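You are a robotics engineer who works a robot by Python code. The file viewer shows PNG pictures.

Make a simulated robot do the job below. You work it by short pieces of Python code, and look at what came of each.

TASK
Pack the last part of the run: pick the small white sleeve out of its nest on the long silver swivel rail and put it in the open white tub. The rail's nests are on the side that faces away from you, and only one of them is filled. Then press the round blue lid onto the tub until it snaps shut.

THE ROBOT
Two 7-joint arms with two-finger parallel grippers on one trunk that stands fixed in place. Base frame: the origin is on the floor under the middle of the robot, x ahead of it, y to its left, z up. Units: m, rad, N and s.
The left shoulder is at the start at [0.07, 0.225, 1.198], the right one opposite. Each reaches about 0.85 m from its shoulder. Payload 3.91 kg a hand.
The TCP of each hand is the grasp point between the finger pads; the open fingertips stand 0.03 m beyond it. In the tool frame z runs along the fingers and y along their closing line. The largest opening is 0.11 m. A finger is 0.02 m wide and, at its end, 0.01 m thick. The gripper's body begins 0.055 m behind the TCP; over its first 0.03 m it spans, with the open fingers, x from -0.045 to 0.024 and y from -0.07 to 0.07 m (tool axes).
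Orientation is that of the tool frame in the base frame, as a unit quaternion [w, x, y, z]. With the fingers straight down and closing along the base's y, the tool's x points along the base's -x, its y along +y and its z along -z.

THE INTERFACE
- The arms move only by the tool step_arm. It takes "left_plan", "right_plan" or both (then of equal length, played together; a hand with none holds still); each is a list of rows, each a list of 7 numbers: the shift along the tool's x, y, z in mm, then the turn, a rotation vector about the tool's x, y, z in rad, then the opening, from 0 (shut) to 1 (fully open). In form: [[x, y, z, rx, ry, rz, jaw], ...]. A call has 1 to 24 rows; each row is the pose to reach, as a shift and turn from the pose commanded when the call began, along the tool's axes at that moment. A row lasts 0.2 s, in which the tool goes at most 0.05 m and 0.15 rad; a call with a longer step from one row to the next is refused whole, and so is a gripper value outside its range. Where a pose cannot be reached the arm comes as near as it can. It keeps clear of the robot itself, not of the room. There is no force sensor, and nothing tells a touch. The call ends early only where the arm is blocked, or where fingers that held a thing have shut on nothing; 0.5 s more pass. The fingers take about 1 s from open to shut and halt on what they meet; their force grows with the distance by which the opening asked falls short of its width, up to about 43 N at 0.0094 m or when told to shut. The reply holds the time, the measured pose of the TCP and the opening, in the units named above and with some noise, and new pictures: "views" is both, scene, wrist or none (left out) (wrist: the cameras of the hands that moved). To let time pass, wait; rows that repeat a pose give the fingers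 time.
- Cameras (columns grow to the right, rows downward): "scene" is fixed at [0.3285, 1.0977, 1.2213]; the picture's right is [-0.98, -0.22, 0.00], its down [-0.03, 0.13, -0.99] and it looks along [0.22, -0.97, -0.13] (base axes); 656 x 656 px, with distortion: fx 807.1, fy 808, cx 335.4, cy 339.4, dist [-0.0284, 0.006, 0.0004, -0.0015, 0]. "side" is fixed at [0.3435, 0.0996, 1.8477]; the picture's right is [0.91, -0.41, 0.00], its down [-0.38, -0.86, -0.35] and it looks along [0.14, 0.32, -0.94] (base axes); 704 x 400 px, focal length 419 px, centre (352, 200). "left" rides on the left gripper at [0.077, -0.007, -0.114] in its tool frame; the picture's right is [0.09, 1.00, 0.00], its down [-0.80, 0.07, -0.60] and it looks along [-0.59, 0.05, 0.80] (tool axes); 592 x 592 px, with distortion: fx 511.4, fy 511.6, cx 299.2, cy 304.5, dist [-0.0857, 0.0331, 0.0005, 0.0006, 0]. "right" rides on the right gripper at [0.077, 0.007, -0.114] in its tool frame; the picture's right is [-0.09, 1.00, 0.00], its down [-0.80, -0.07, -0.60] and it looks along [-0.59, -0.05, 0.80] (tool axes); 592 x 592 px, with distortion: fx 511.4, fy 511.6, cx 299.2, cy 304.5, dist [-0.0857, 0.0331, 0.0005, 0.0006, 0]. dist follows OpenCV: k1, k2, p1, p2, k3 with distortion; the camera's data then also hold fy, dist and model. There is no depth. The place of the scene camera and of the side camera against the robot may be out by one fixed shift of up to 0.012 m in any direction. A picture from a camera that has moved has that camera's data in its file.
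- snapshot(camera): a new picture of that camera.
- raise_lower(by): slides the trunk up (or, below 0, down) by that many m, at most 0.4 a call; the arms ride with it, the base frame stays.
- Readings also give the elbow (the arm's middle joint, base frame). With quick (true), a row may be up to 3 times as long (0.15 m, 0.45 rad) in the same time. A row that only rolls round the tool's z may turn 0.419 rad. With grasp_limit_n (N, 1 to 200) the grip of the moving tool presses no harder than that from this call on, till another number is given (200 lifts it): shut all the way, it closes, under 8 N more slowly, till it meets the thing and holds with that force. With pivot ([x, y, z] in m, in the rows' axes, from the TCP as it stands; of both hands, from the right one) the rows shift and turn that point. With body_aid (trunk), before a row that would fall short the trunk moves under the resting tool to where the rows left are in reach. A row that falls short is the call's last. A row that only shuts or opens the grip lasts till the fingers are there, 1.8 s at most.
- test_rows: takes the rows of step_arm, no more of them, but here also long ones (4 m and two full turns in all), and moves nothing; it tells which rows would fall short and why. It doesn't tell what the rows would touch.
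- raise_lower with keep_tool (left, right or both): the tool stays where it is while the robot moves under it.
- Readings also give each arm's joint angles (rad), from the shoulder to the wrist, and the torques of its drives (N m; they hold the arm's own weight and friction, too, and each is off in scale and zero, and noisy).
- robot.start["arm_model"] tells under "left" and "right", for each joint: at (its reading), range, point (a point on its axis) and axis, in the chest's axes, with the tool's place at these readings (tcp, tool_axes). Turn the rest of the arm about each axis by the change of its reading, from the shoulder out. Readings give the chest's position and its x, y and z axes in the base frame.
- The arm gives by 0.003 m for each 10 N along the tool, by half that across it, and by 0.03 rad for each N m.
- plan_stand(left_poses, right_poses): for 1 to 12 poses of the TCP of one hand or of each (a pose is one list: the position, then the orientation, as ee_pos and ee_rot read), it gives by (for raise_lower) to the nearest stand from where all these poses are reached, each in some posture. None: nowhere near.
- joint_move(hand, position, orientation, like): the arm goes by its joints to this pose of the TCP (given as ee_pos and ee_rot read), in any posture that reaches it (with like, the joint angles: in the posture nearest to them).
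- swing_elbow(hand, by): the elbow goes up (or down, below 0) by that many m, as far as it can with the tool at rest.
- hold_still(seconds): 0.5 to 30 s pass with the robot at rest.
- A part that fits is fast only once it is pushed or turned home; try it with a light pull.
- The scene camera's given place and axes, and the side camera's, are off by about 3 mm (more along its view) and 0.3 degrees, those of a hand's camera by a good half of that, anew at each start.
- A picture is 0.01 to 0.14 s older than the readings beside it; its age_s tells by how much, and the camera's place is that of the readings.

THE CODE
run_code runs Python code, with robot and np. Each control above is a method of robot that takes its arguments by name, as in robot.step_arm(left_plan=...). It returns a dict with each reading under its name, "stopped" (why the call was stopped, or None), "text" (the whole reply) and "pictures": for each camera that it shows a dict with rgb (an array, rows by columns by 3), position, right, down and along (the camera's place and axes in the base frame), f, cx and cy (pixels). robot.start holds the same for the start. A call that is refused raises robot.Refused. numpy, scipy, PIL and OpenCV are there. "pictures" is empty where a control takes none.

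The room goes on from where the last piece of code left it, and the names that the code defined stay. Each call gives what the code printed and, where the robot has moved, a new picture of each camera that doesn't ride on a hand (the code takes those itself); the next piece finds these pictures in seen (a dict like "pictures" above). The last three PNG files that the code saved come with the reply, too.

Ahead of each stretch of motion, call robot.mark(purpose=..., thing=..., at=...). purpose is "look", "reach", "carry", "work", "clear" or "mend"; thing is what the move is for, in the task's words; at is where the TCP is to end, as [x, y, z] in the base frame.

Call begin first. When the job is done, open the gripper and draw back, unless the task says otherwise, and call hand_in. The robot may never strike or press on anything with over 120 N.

Request:
begin()

```text
The code runs in /workdir/runs/start0.
time: 0.0
left_ee_pos: [0.3693, 0.466, 1.1788]
left_ee_rot: [-0.001, 0.001, 1.0, -0.001]
left_gripper_width: 0.1102
left_joint angles: [0.089, 2.463, -0.066, 1.766, -1.403, 0.878, 1.77]
left_joint torques: [7.18, 9.3, 5.84, -5.83, -0.04, 0.04, 0.02]
left_elbow: [0.0704, 0.4131, 1.4303]
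right_ee_pos: [0.376, 0.0245, 1.2233]
right_ee_rot: [-0.001, 0.0, 1.0, -0.001]
right_gripper_width: 0.1102
right_joint angles: [2.602, 0.122, -1.812, 1.613, -1.461, 1.014, 2.988]
right_joint torques: [11.46, 6.14, 3.1, -4.13, -0.08, 0.01, 0.14]
right_elbow: [0.2256, -0.2453, 1.451]
trunk travel left (down, up): [-0.693, 0.247]
chest position: [0.0039, 0.0015, 1.1971]
chest axes: [[1.0, 0.0, -0.0029], [0.0, 1.0, -0.0019], [0.0029, 0.0019, 1.0]]
at 0 s; pictures: scene, side
```

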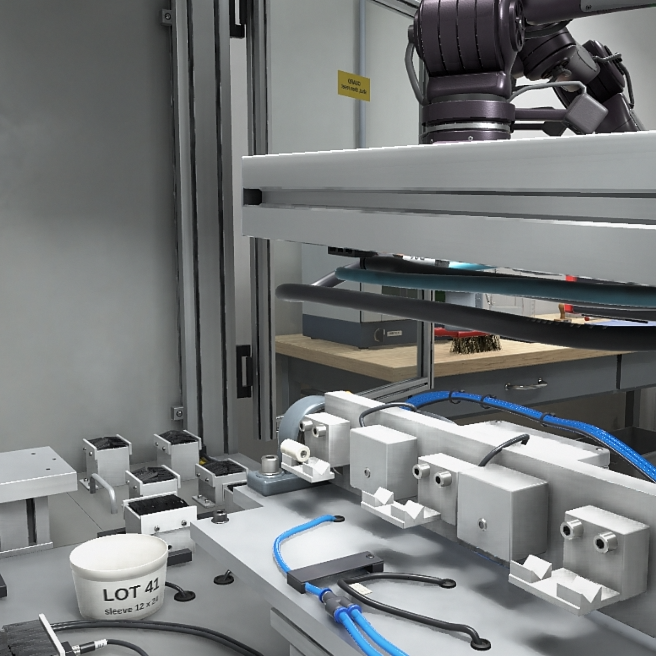

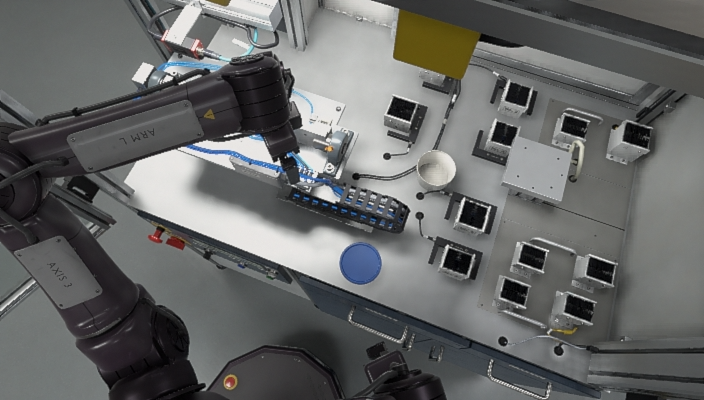

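```python
from PIL import Image
import cv2, json
print(robot.start.keys())
print(robot.start['arm_model'])
P={}
for c in ['scene','side','left','right']:
    r=robot.snapshot(camera=c)
    P[c]=r['pictures'][c]
    print(c,{k:v for k,v in P[c].items() if k!='rgb'})
Image.fromarray(P['left']['rgb']).save('l.png')
Image.fromarray(P['right']['rgb']).save('r.png')
Image.fromarray(P['side']['rgb']).resize((1760,1000),Image.LANCZOS).save('s.png')
```

```text
dict_keys(['stopped', 'text', 'time', 'left_ee_pos', 'left_ee_rot', 'left_gripper_width', 'left_joint angles', 'left_joint torques', 'left_elbow', 'right_ee_pos', 'right_ee_rot', 'right_gripper_width', 'right_joint angles', 'right_joint torques', 'right_elbow', 'trunk travel left (down, up)', 'chest position', 'chest axes', 'pictures', 'arm_model'])
{'left': {'at': [0.08919, 2.46283, -0.0672, 1.76575, -1.40394, 0.8772, 1.77029], 'range': [[-1.15192, 2.96706], [-0.40143, 2.56563], [-2.56563, 2.56563], [0.03491, 2.51327], [-1.46608, 1.46608], [-2.00713, 2.00713], [-3.00197, 3.00197]], 'point': [[0.0665, 0.1527, 0.0007], [0.0665, 0.2227, 0.0008], [0.0601, 0.2791, 0.0707], [0.065, 0.4117, 0.2347], [0.3503, 0.4042, 0.2212], [0.362, 0.4608, 0.1734], [0.3622, 0.461, 0.1184]], 'axis': [[0.0, -1.0, -0.0019], [0.9958, -0.0002, 0.0919], [0.0715, -0.6263, -0.7763], [-0.0093, 0.7778, -0.6284], [-0.1231, -0.6246, -0.7712], [-0.9801, 0.1985, -0.0043], [-0.0049, -0.0026, 1.0]], 'slides': [False, False, False, False, False, False, False], 'tcp': [0.3629, 0.4613, -0.0166], 'tool_axes': [[-1.0, 0.0002, -0.0049], [0.0002, 1.0, 0.0026], [0.0049, 0.0026, -1.0]]}, 'right': {'at': [2.60159, 0.12235, -1.81113, 1.61303, -1.46084, 1.01351, 2.98888], 'range': [[-1.15192, 2.96706], [-0.40143, 2.56563], [-2.56563, 2.56563], [0.03491, 2.51327], [-1.46608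, 1.46608], [-2.00713, 2.00713], [-3.00197, 3.00197]], 'point': [[0.0665, -0.1573, 0.0001], [0.0665, -0.2273, 0.0], [0.1122, -0.2384, 0.0767], [0.2242, -0.2451, 0.2553], [0.3039, 0.0293, 0.2569], [0.367, 0.0197, 0.2175], [0.3673, 0.0199, 0.1625]], 'axis': [[0.0, -1.0, -0.0019], [0.8592, 0.001, -0.5117], [0.5079, -0.1236, 0.8525], [-0.8196, 0.2353, 0.5224], [0.5186, -0.0828, 0.851], [0.152, 0.9884, 0.0035], [0.0049, 0.0028, -1.0]], 'slides': [False, False, False, False, False, False, False], 'tcp': [0.368, 0.0202, 0.0275], 'tool_axes': [[-1.0, -0.0001, -0.0049], [-0.0001, 1.0, 0.0028], [0.0049, 0.0028, -1.0]]}}
scene {'position': array([0.3285, 1.0977, 1.2213]), 'right': array([-0.9759, -0.2183,  0.    ]), 'down': array([-0.0281,  0.1255, -0.9917]), 'along': array([ 0.2165, -0.9678, -0.1286]), 'f': 807.1, 'cx': 335.4, 'cy': 339.4, 'fy': 808.0, 'dist': array([-0.0284,  0.006 ,  0.0004, -0.0015,  0.    ]), 'model': 'radial', 'age_s': 0.092}
side {'position': array([0.3435, 0.0996, 1.8477]), 'right': array([ 0.9133, -0.4072,  0.    ]), 'down': array([-0.3821, -0.857 , -0.3457]), 'along': array([ 0.1408,  0.3157, -0.9383]), 'f': 419.4, 'cx': 352.0, 'cy': 200.0, 'age_s': 0.058}
left {'position': array([0.2925, 0.4606, 1.2916]), 'right': array([-8.800e-02,  9.961e-01, -3.000e-04]), 'down': array([0.8009, 0.0709, 0.5947]), 'along': array([ 0.5923,  0.052 , -0.804 ]), 'f': 511.4, 'cx': 299.2, 'cy': 304.5, 'fy': 511.6, 'dist': array([-0.0857,  0.0331,  0.0005,  0.0006,  0.    ]), 'model': 'radial', 'age_s': 0.032}
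right {'position': array([0.2982, 0.0326, 1.3374]), 'right': array([8.740e-02, 9.961e-01, 7.000e-04]), 'down': array([ 0.8013, -0.0707,  0.5942]), 'along': array([ 0.5919, -0.0514, -0.8043]), 'f': 511.4, 'cx': 299.2, 'cy': 304.5, 'fy': 511.6, 'dist': array([-0.0857,  0.0331,  0.0005,  0.0006,  0.    ]), 'model': 'radial', 'age_s': 0.046}
at 0 s; pictures: l.png, r.png, s.png
```

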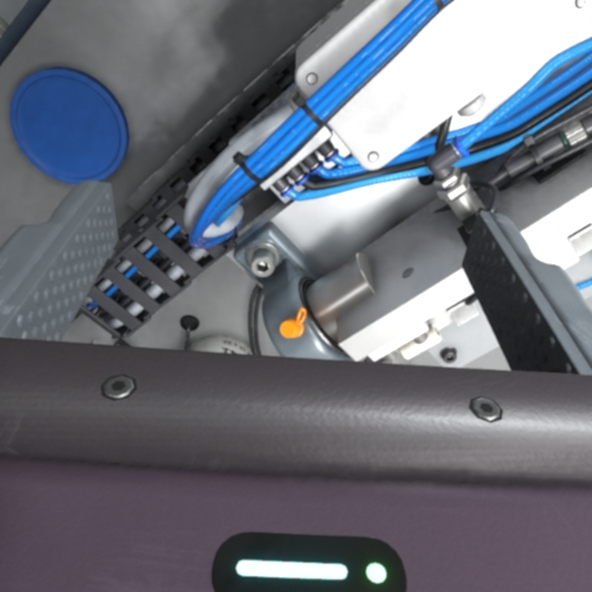

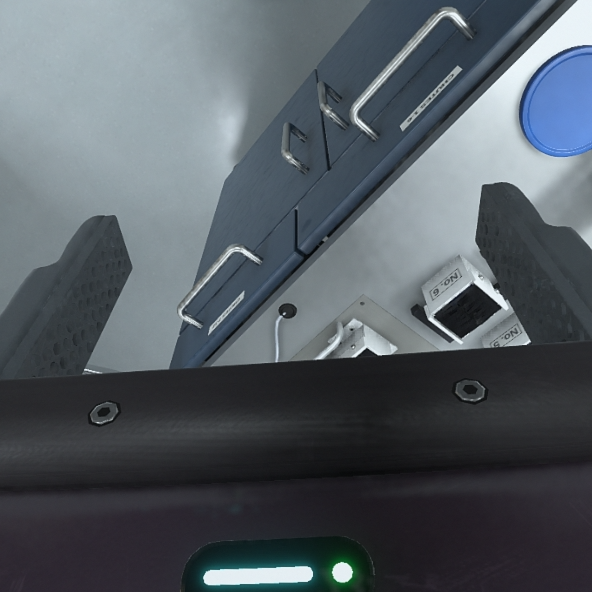

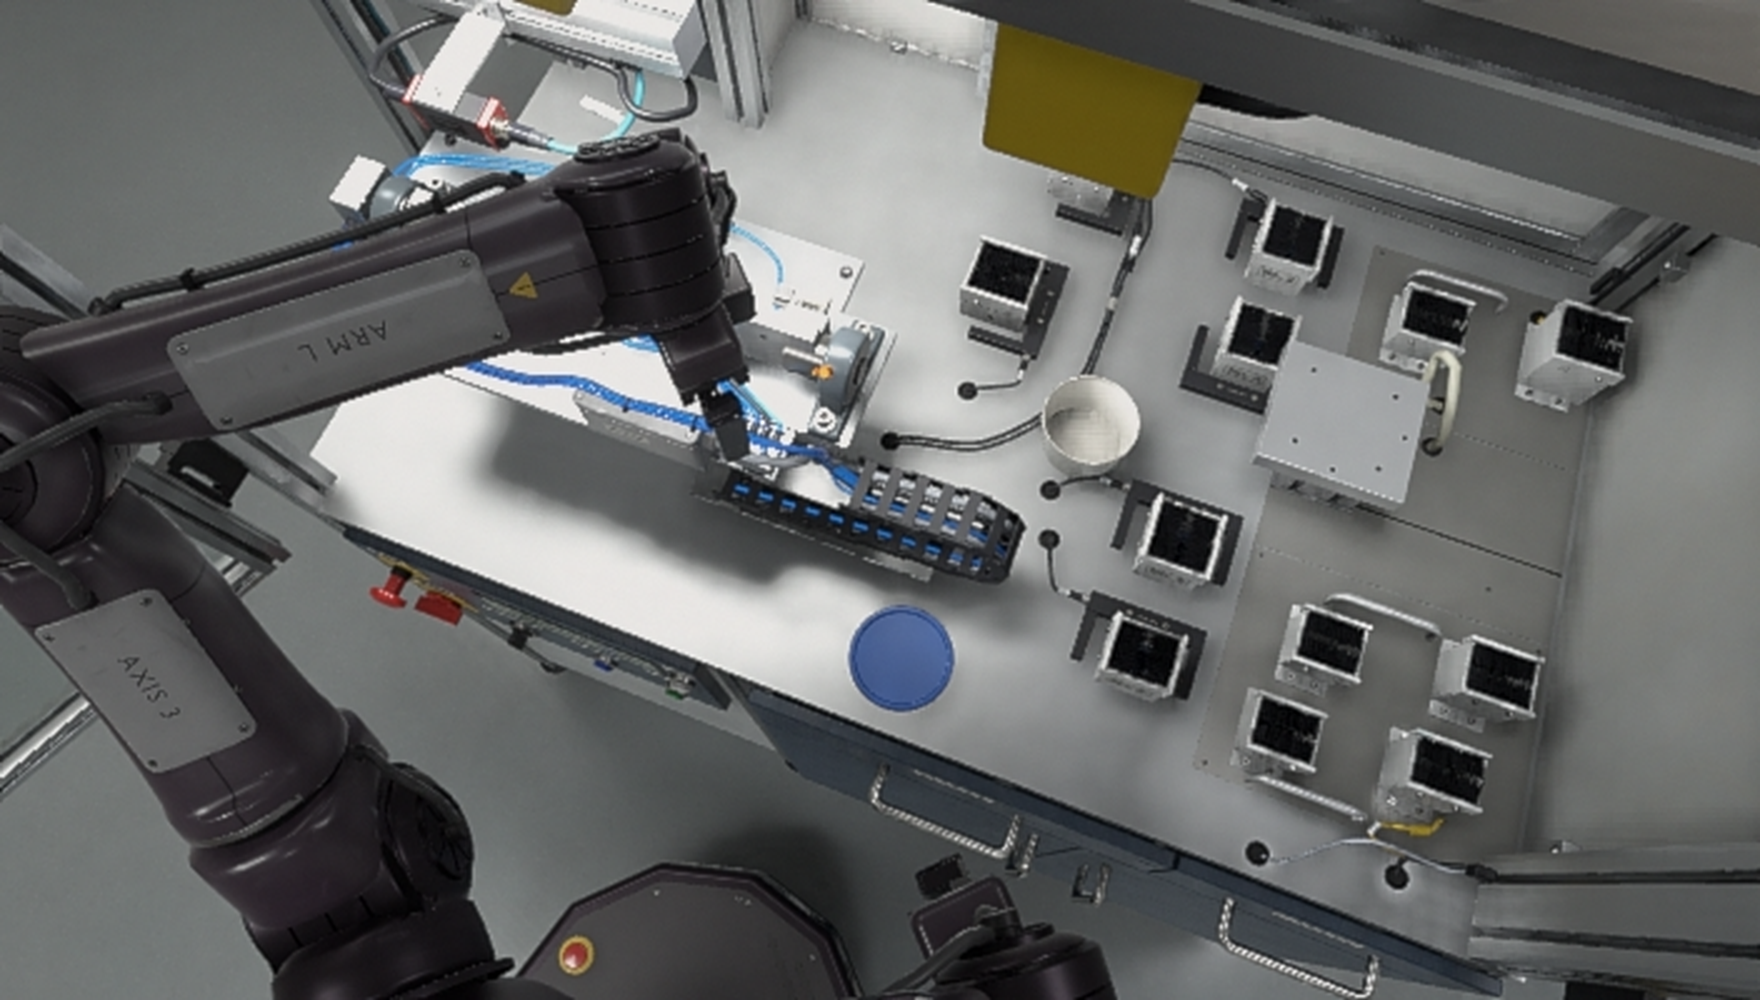

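```python
def crop(p,x0,y0,x1,y1,s,name,grid=True):
    im=Image.fromarray(p['rgb']).crop((x0,y0,x1,y1)).resize(((x1-x0)*s,(y1-y0)*s),Image.BICUBIC)
    from PIL import ImageDraw
    d=ImageDraw.Draw(im)
    if grid:
        st=10 if (x1-x0)<=150 else 20 if (x1-x0)<=330 else 50
        for x in range((x0//st+1)*st,x1,st):
            X=(x-x0+0.5)*s; d.line([(X,0),(X,8)],fill=(255,0,0)); d.text((X+2,8),str(x),fill=(255,0,0))
        for y in range((y0//st+1)*st,y1,st):
            Y=(y-y0+0.5)*s; d.line([(0,Y),(8,Y)],fill=(255,0,0)); d.text((10,Y-4),str(y),fill=(255,0,0))
    im.save(name); return im
def K(p): return np.array([[p['f'],0,p['cx']],[0,p.get('fy',p['f']),p['cy']],[0,0,1.]])
def ray(p,u,v):
    d=np.array(p.get('dist',np.zeros(5)),float)
    x,y=cv2.undistortPoints(np.array([[[u,v]]],float),K(p),d)[0,0]
    r=x*p['right']+y*p['down']+p['along']; return np.array(p['position']),r/np.linalg.norm(r)
def proj(p,X):
    X=np.atleast_2d(np.array(X,float))-p['position']
    C=np.stack([X@p['right'],X@p['down'],X@p['along']],1)
    d=np.array(p.get('dist',np.zeros(5)),float)
    return cv2.projectPoints(C,np.zeros(3),np.zeros(3),K(p),d)[0][:,0]
def tri(*obs):
    A=np.zeros((3,3));b=np.zeros(3);R=[]
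    for p,u,v in obs:
        o,r=ray(p,u,v);M=np.eye(3)-np.outer(r,r);A+=M;b+=M@o;R.append((o,M))
    X=np.linalg.solve(A,b)
    return X,[float(np.linalg.norm(M@(X-o))) for o,M in R]
def onz(p,u,v,z):
    o,r=ray(p,u,v);return o+r*(z-o[2])/r[2]
np.set_printoptions(precision=4,suppress=True)
crop(P['scene'],230,370,450,550,5,'a.png')
crop(P['side'],270,80,390,200,8,'b.png')
crop(P['left'],300,240,520,400,5,'c.png')
```

```text
at 0 s; pictures: a.png, b.png, c.png
```

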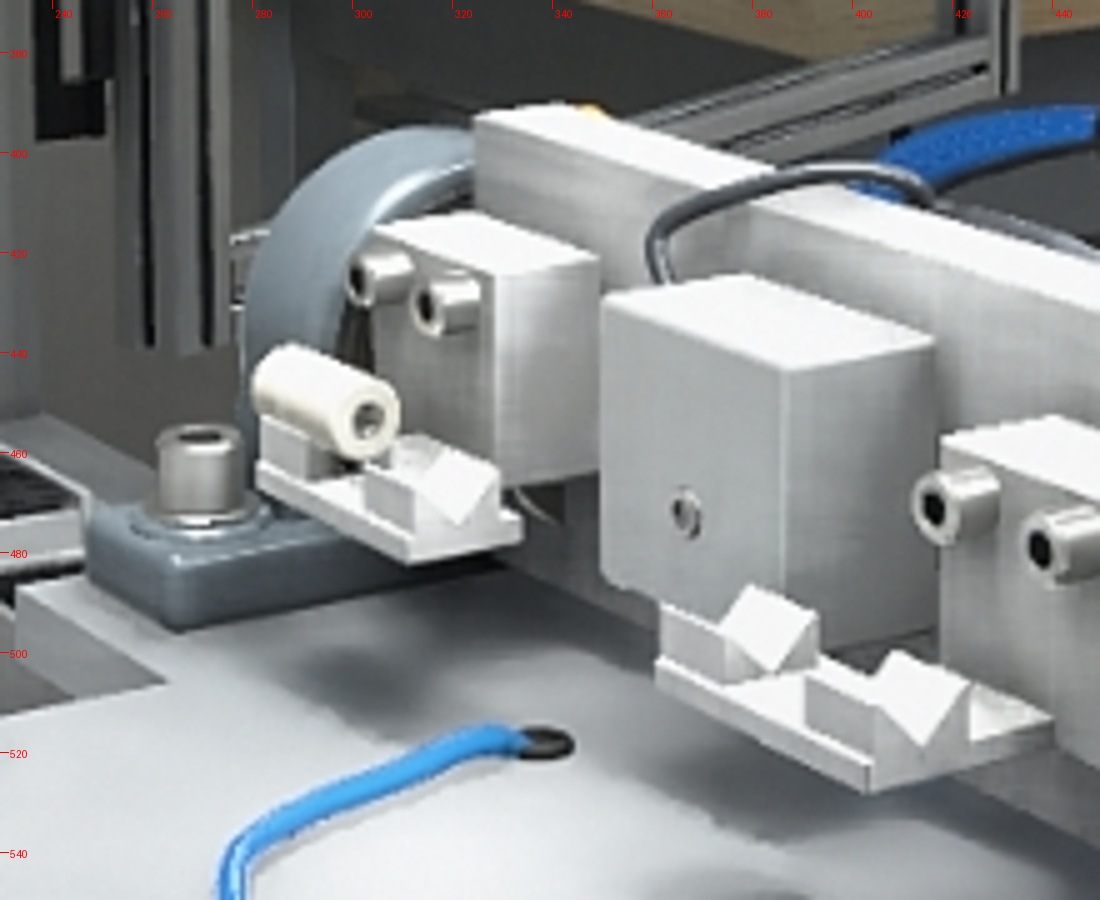

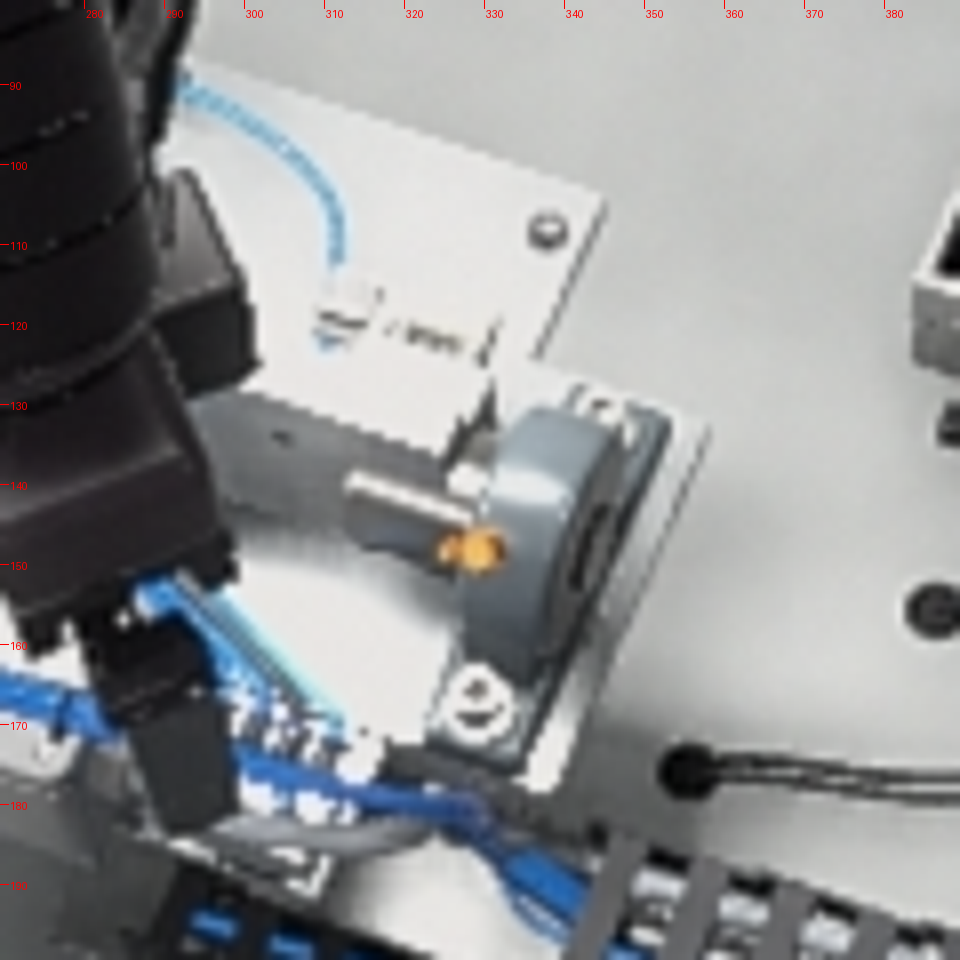

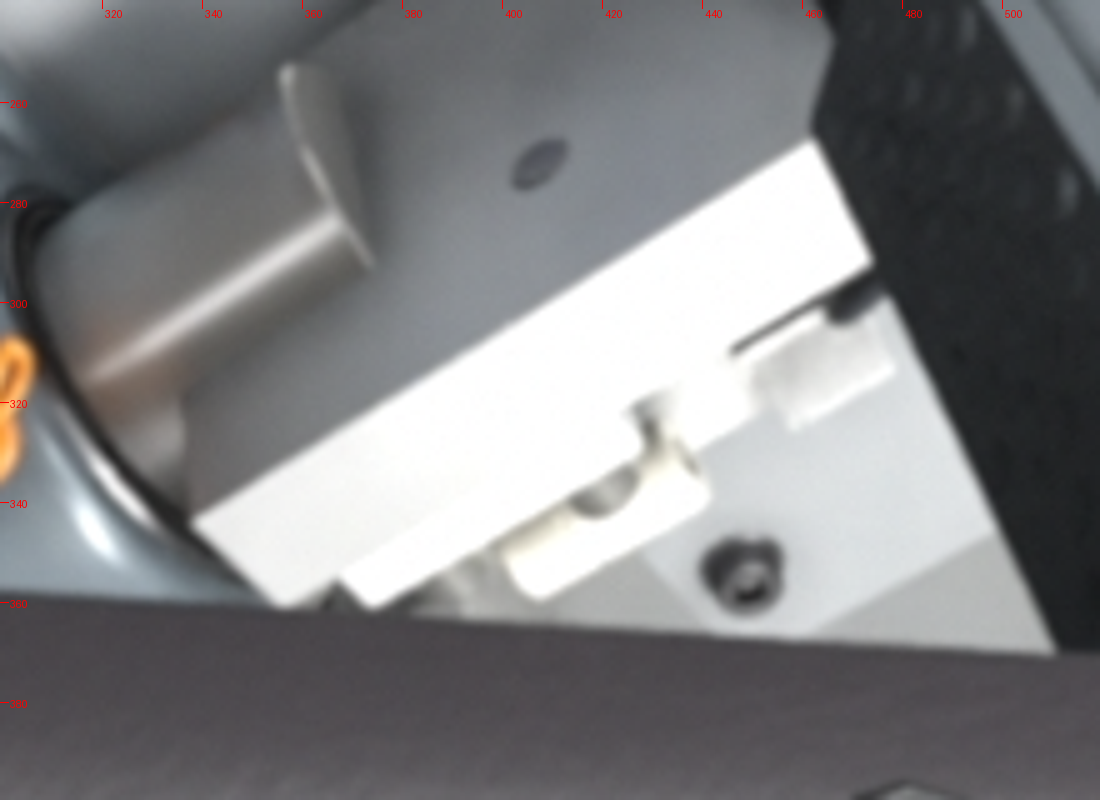

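```python
S,D,L,R=P['scene'],P['side'],P['left'],P['right']
print('near end',tri((S,303.1,453.1),(L,436,329.5)))
print('far end',tri((S,286.3,446.5),(L,402.5,350)))
print('plate screw',tri((S,220,514),(L,448,354),(D,337.8,108.2)))
print('bearing screw far',tri((S,269.5,456.5),(D,344.5,130)))
print('bearing screw near',tri((L,262,265),(D,329,166)))
print('orange',tri((L,289,329),(D,329.5,148)), tri((L,289,329),(D,329.5,148),(S,346,392)))
print('rail corner',tri((S,324.5,393),(L,355.5,361)))
print('lid',tri((D,360.3,262.7),(L,69,124)), tri((D,360.3,262.7),(R,577,100)))
print('tub',tri((D,436,169),(S,119,551)))
crop(S,40,500,220,640,6,'a.png')
crop(D,320,130,480,300,6,'b.png')
crop(S,220,0,656,380,2,'c.png')
```

```text
near end (array([0.472 , 0.5554, 1.0657]), [0.001790556273953109, 0.0017905562739530861])
far end (array([0.4892, 0.5394, 1.0654]), [0.0016525506169696585, 0.0016525506169694682])
plate screw (array([0.5249, 0.5878, 1.0278]), [0.0010019630421113127, 0.0039470001792232074, 0.003552212282107781])
bearing screw far (array([0.5116, 0.5196, 1.0528]), [0.0018607342681766803, 0.0018607342681769157])
bearing screw near (array([0.4484, 0.455 , 1.0486]), [0.0027849982079765183, 0.002784998207976388])
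orange (array([0.4595, 0.4722, 1.0901]), [0.003062703181940253, 0.003062703181940266]) (array([0.4587, 0.4712, 1.094 ]), [0.00417736630387387, 0.002528062612641587, 0.001944842313142144])
rail corner (array([0.4686, 0.5049, 1.0999]), [0.0013825318036202656, 0.0013825318036201207])
lid (array([0.4415, 0.2774, 0.8592]), [0.003815805830664587, 0.0038158058306645678]) (array([0.4443, 0.282 , 0.8481]), [0.002230355835241603, 0.002230355835241783])
tub (array([0.7028, 0.4037, 0.9135]), [0.0009454071859415225, 0.0009454071859413567])
at 0 s; pictures: a.png, b.png, c.png
```

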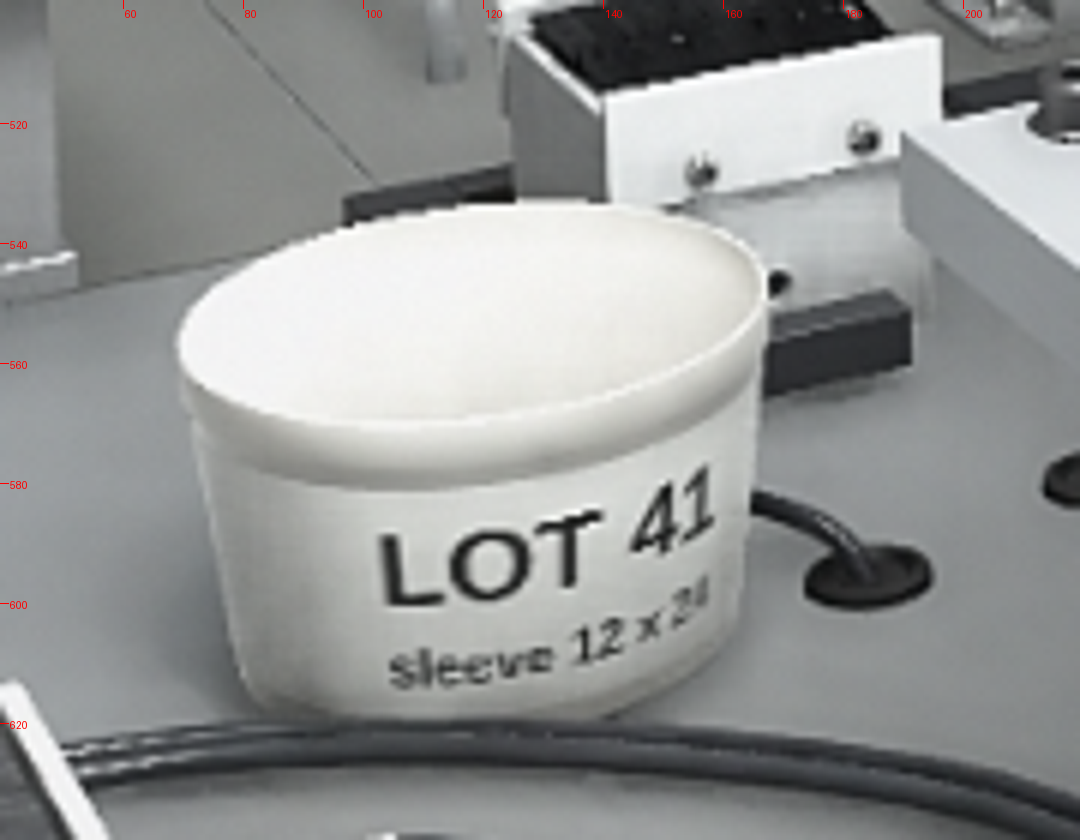

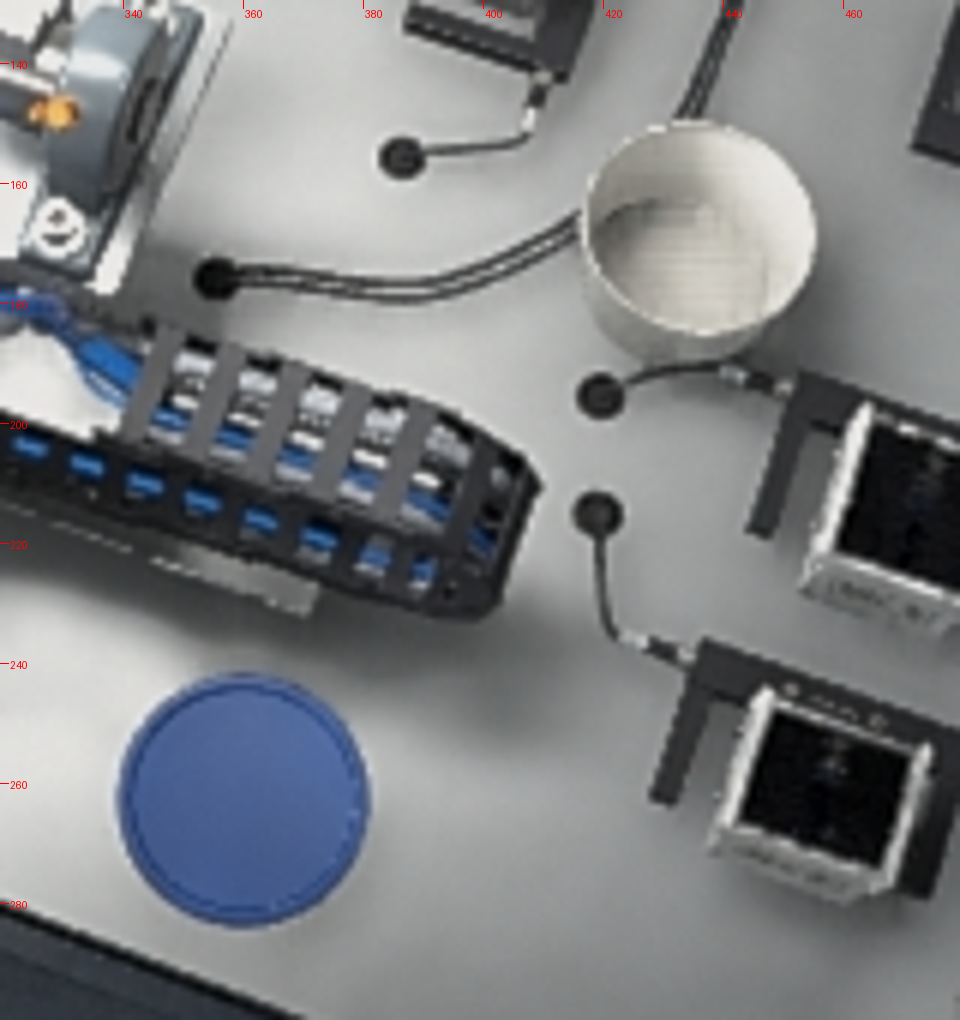

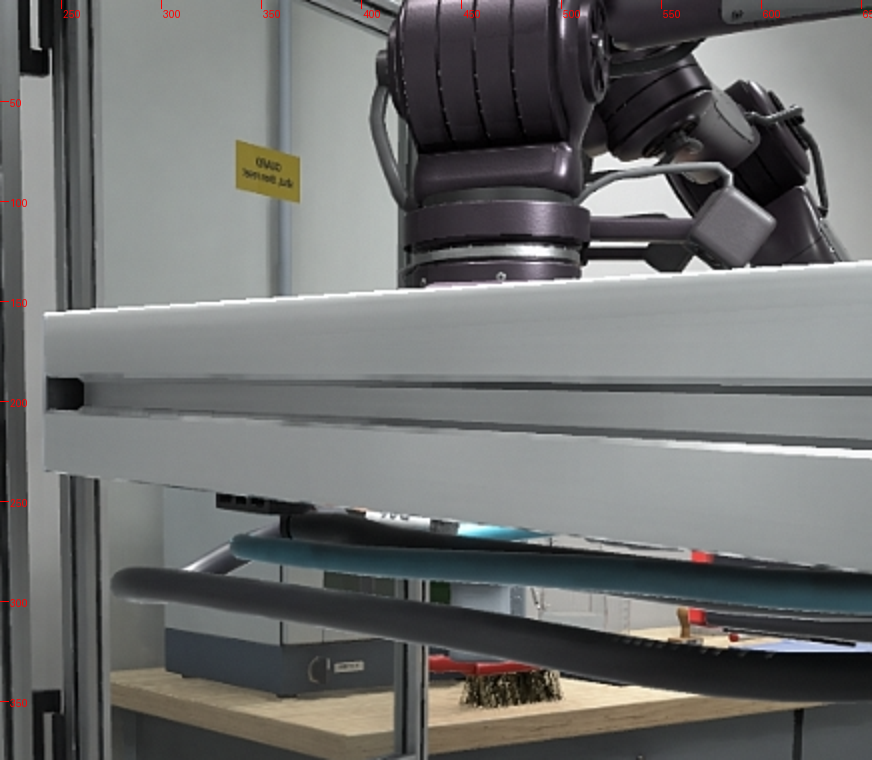

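```python
crop(D,100,0,360,130,5,'a.png')
crop(D,340,0,704,200,4,'b.png')
crop(D,300,200,704,400,4,'c.png')
for q in [(138,212),(300,272),(590,383)]: print('edge',onz(D,*q,0.85))
print('grommet',tri((D,419.3,195),(S,184,595)),tri((D,419,215),(S,224,579)))
print(tri((D,419,215),(L,189,322)),tri((D,355,175.5),(L,189,322)),tri((D,419.3,195),(L,189,322)))
print('grommet R',tri((D,502.5,340.5),(R,287,311)))
```

```text
edge [-0.0102  0.6246  0.85  ]
edge [0.3055 0.3187 0.85  ]
edge [ 0.7945 -0.1654  0.85  ]
grommet (array([0.6497, 0.3743, 0.8604]), [0.002276982438072529, 0.0022769824380723135]) (array([0.6246, 0.3275, 0.8597]), [0.0026307013826516725, 0.0026307013826518113])
(array([0.6504, 0.3519, 0.8301]), [0.020981078774587634, 0.020981078774587575]) (array([0.4892, 0.4125, 1.0524]), [0.0017756606515612623, 0.0017756606515613377]) (array([0.6504, 0.3732, 0.8568]), [0.0035641916146745257, 0.0035641916146746254])
grommet R (array([ 0.6665, -0.013 ,  0.8481]), [0.0011297632625383827, 0.0011297632625383992])
at 0 s; pictures: a.png, b.png, c.png
```

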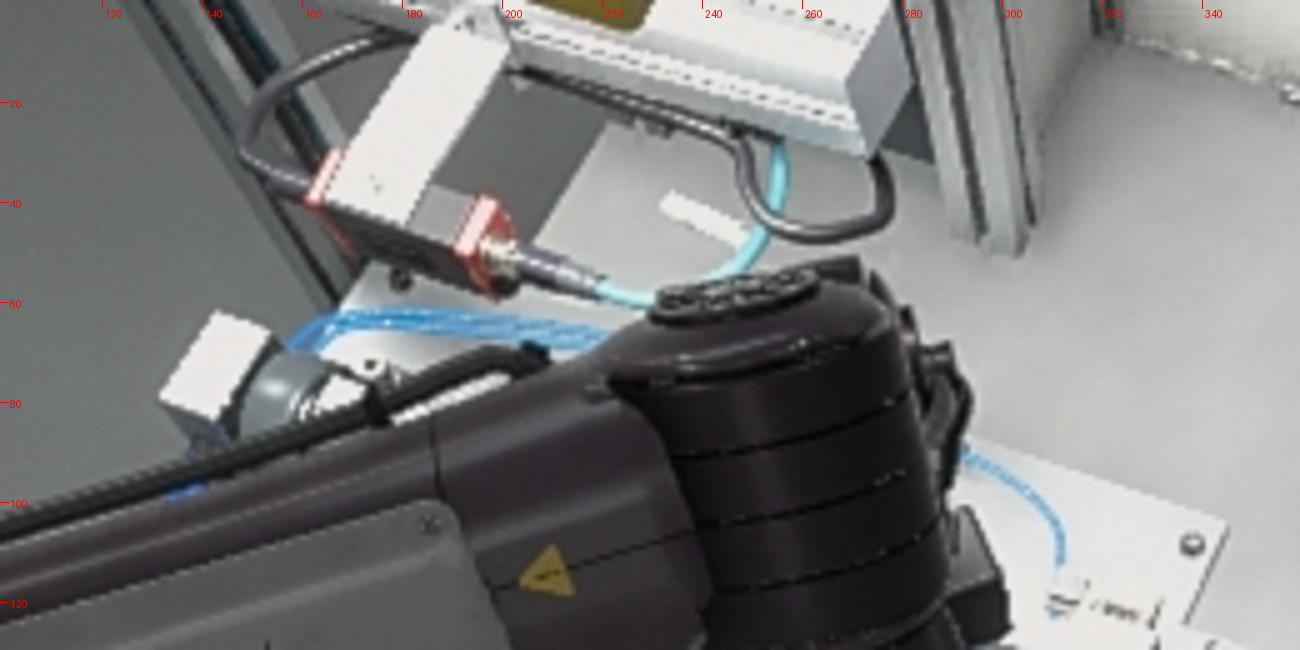

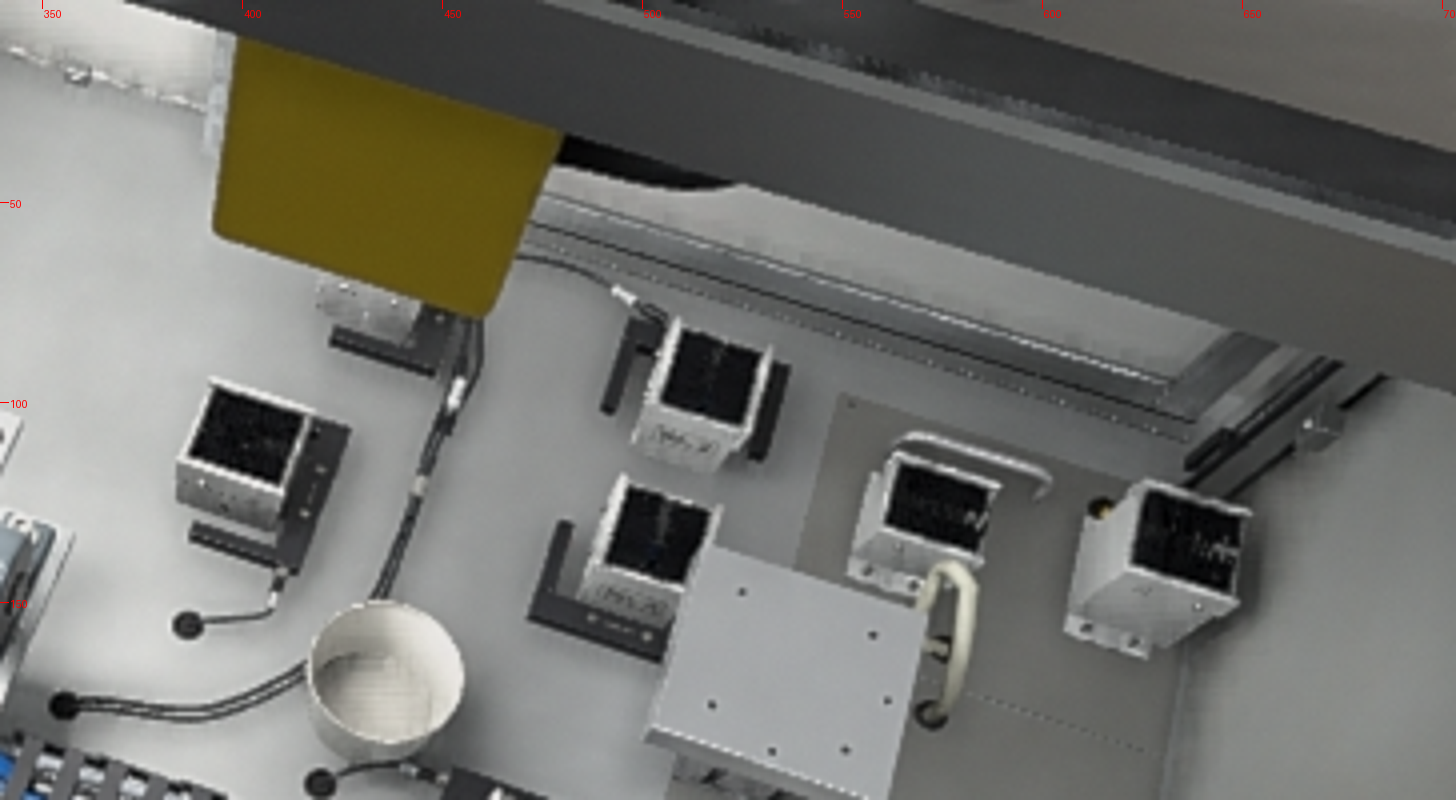

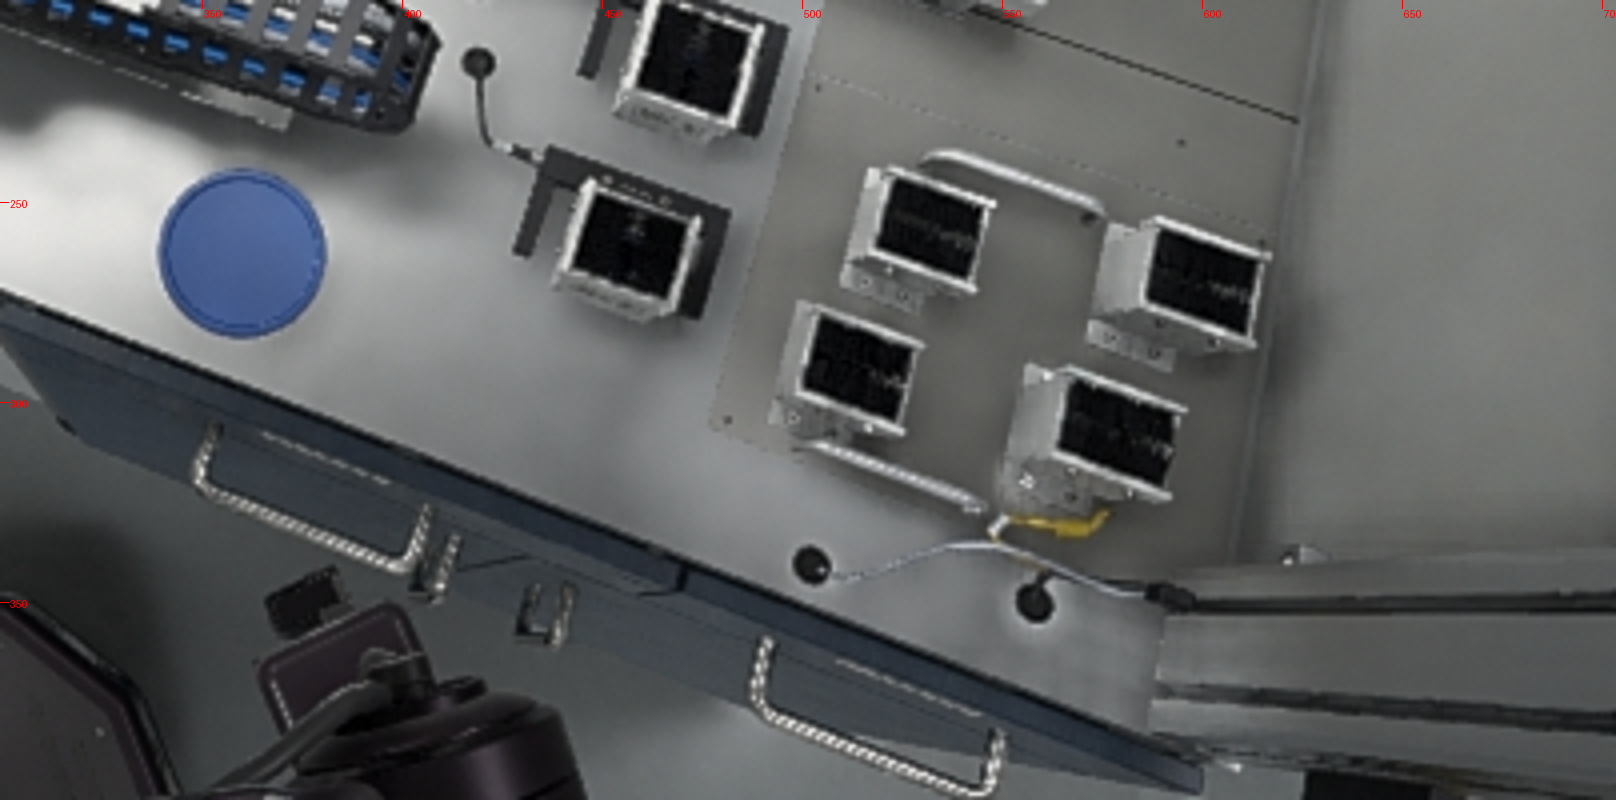

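```python
print('beam back bottom corner',tri((S,242.5,235),(D,283,16)))
print('cable loop',tri((S,279,292),(D,276,41)))
# average many frames for a cleaner picture
def avg(c,n=6):
    ps=[robot.snapshot(camera=c)['pictures'][c] for i in range(n)]
    p=dict(ps[-1]); p['rgb']=np.mean([q['rgb'].astype(float) for q in ps],0).round().astype(np.uint8)
    for k in ['position','right','down','along']: p[k]=np.mean([q[k] for q in ps],0)
    return p
S,D,L,R=[avg(c) for c in ['scene','side','left','right']]
S0,D0,L0,R0=S,D,L,R
crop(S,270,400,360,490,12,'a.png')
crop(S,490,490,656,630,7,'b.png')
crop(S,340,420,470,540,9,'c.png')
```

```text
beam back bottom corner (array([0.4676, 0.7017, 1.222 ]), [0.0018713665943537237, 0.0018713665943533749])
cable loop (array([0.4465, 0.6851, 1.1893]), [0.005203268038428716, 0.005203268038428749])
at 0 s; pictures: a.png, b.png, c.png
```

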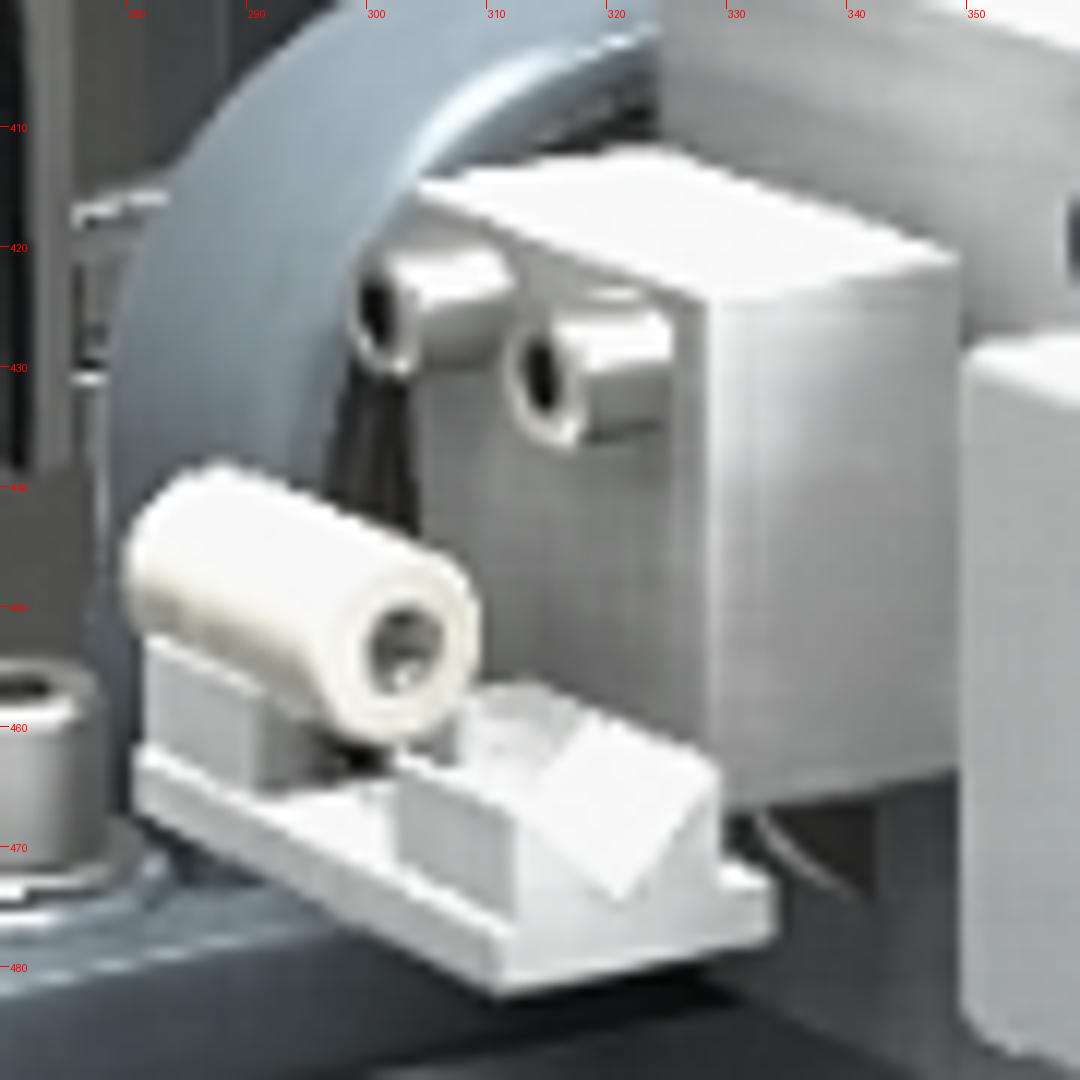

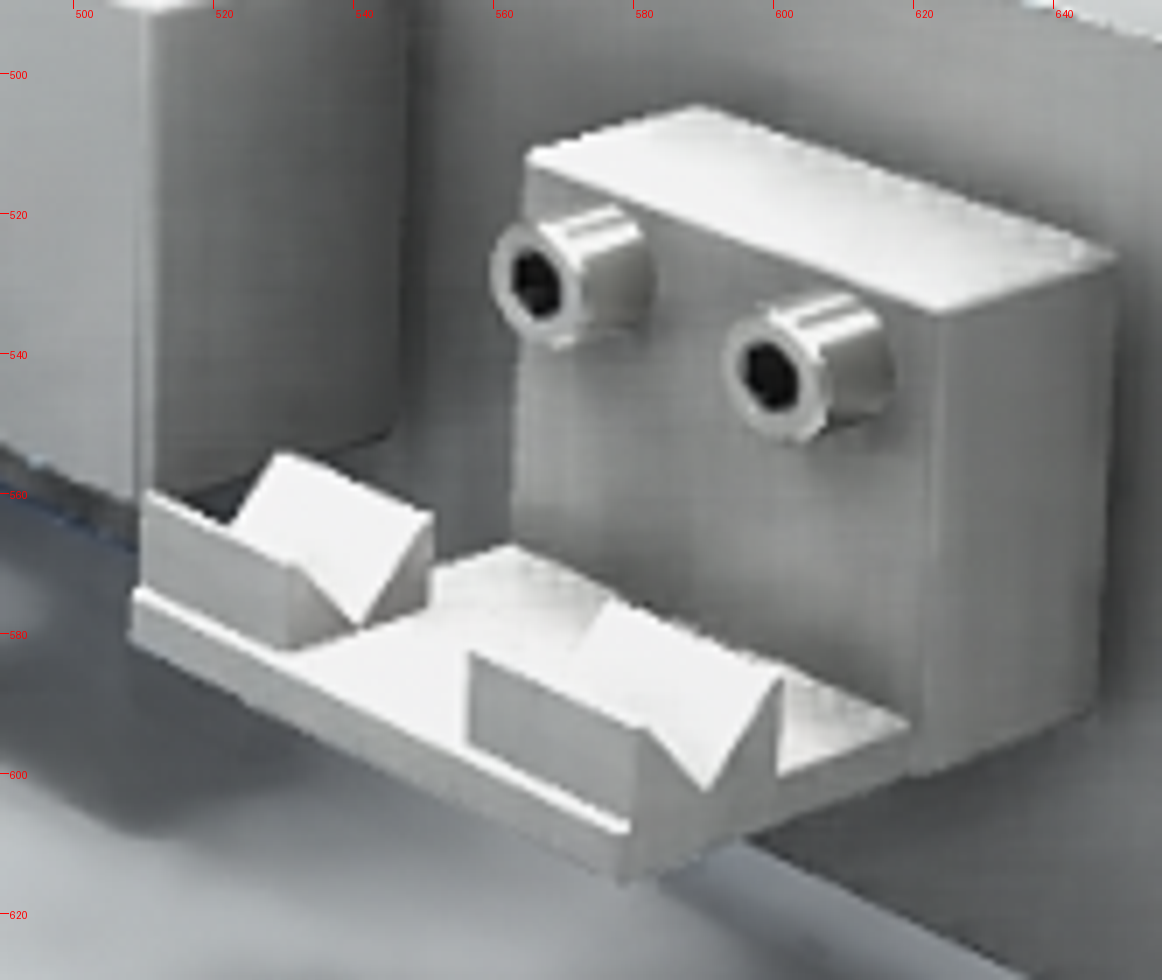

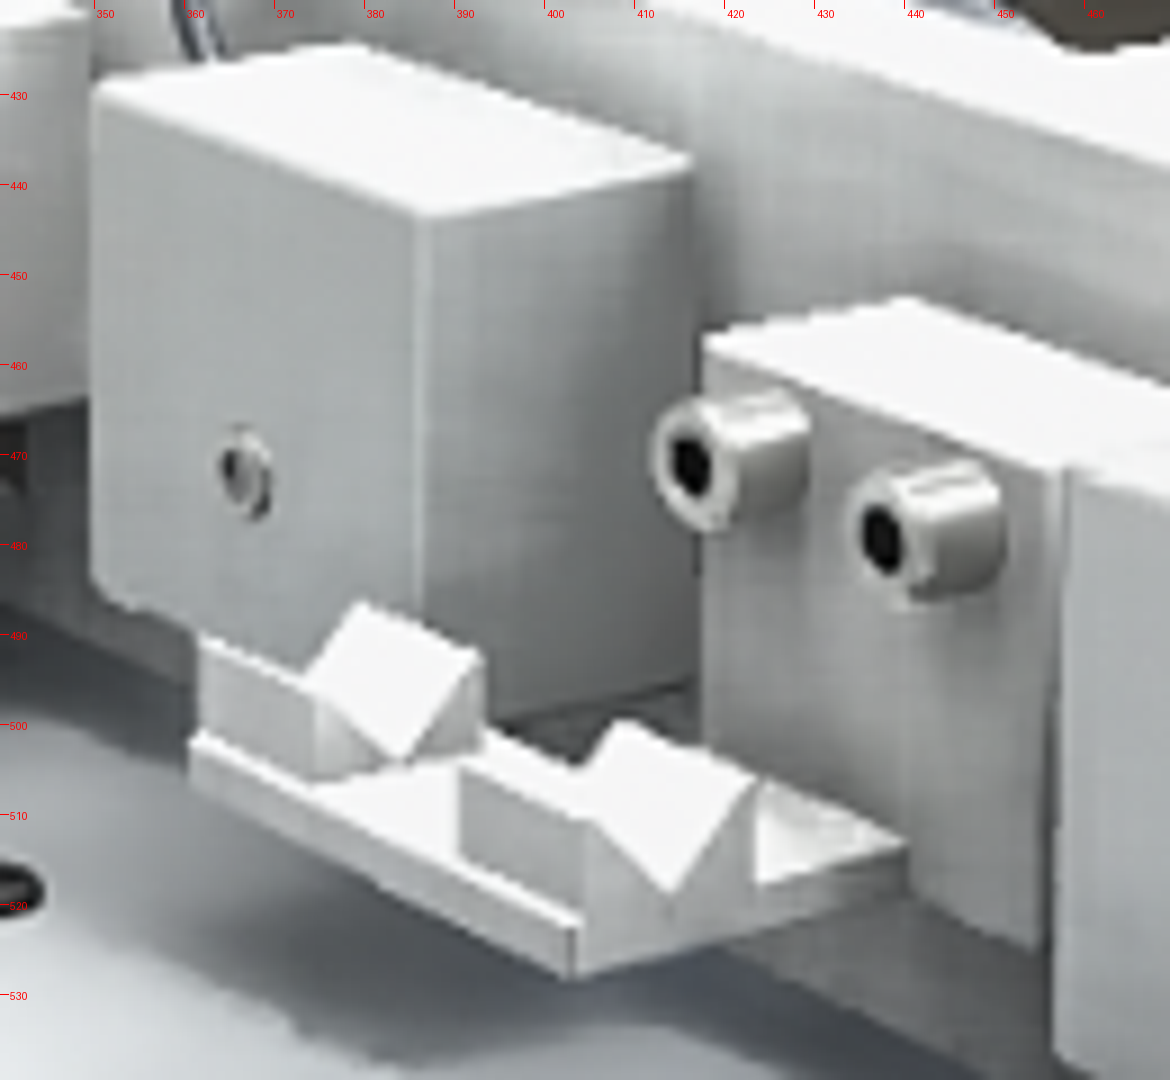

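```python
a=tri((S,324.5,393),(L,355.5,361))[0]
b=onz(S,655,494,a[2]); print(a,b,np.degrees(np.arctan2(*(a-b)[[1,0]])))
# rail top edges in L
for p,q in [((337.5,343.5),(461.5,267)),((355.5,361),(473.5,291.5))]:
    A=onz(L,*p,a[2]);B=onz(L,*q,a[2]);print(A,B,np.degrees(np.arctan2(*(A-B)[[1,0]])))
th=np.radians(-44.5)
U=np.array([np.cos(th),np.sin(th),0]);W=np.array([-np.sin(th),np.cos(th),0]);Z=np.array([0,0,1.])
M=np.stack([U,W,Z])
c0=(tri((S,303.1,453.1),(L,436,329.5))[0]+tri((S,286.3,446.5),(L,402.5,350))[0])/2
def rel(X): return (M@(X-c0)*1000).round(1)
print('c0',c0,M@c0)
print('rail corner',rel(a))
for n,o in [('blk far',((S,303.5,415),(L,374.1,360.7))),('blk near',((S,328.5,424.5),(L,427.5,328.5))),('nest near corner',((S,312.2,468),(L,478,312.5))),('nest near V inner',((S,302.3,462.3),(L,458,325)))]:
    X,e=tri(*o);print(n,rel(X),e)
def onplane(p,u,v,n,X0):
    o,r=ray(p,u,v);return o+r*((X0-o)@n)/(r@n)
# scene-only, with the rail face as the reference
o,r=ray(S,324.5,393); aS=o+r*((a-o)@r)
bb=onplane(S,349,421,W,aS); print('blk back near',rel(bb))
bf=onplane(S,328.5,424.5,Z,bb); print('blk front near',rel(bf), rel(onplane(S,328.5,424.5,U,bb)))
print('blk front far',rel(onplane(S,303.5,415,W,bf)))
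sb=onplane(S,416.5,437.5,W,aS); print('sens back near',rel(sb)); sf=onplane(S,386,443.5,U,sb);print(rel(sf),rel(onplane(S,350,429.5,W,sf)))
# nearest nest
nb=onplane(S,649,526.5,W,aS);print('n3 back',rel(nb))
for n,q in dict(front=(624,534),botfront=(621,601)).items(): print(n,rel(onplane(S,*q,U,nb)))
nf=onplane(S,624,534,U,nb)
pl=onplane(S,619,592.7,W,nf);print('plate root',rel(pl), rel(onplane(S,562.5,567.5,W,nf)), rel(onplane(S,564.5,511.5,W,nf)))
for n,q in dict(vin=(601.3,586),vbot=(590,602),vout=(581,593.5),plateout=(579,608)).items(): print(n,rel(onplane(S,*q,U,pl)))
crop(L,360,270,490,380,9,'a.png')
```

```text
[0.4686 0.5049 1.0999] [0.2608 0.7061 1.0999] -44.06602111998845
[0.4559 0.494  1.0999] [0.4066 0.5432 1.0999] -44.96498943064166
[0.4668 0.5047 1.0999] [0.4192 0.5525 1.0999] -45.12979771339506
c0 [0.4806 0.5474 1.0656] [-0.0409  0.7273  1.0656]
rail corner [ 21.2 -38.7  34.4]
blk far [ 20.8 -19.9  19.3] [0.0016439771684618335, 0.0016439771684617682]
blk near [-13.9 -20.2  19.1] [0.0015110044518112594, 0.001511004451811133]
nest near corner [-36.1   7.2  -3.3] [0.0014447023586140369, 0.0014447023586138315]
nest near V inner [-22.8   7.1  -2.6] [0.0014958060138033896, 0.001495806013803603]
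blk back near [-11.9 -37.9  20. ]
blk front near [-13.  -19.4  20. ] [-11.9 -20.1  19.7]
blk front far [ 22.4 -19.4  20.3]
sens back near [-91.1 -37.9  24.5]
[-91.1 -13.2  24. ] [-50.  -13.2  24.7]
n3 back [-267.8  -37.9   18.9]
front [-267.8  -19.4   19.1]
botfront [-267.8  -19.9  -13.7]
plate root [-266.8  -19.4   -9.9] [-232.5  -19.4   -9.7] [-232.3  -19.4   19.5]
vin [-266.8   -6.3   -3.3]
vbot [-266.8    1.    -9.1]
vout [-266.8    7.5   -3.4]
plateout [-266.8    8.4  -10. ]
at 0 s; pictures: a.png
```

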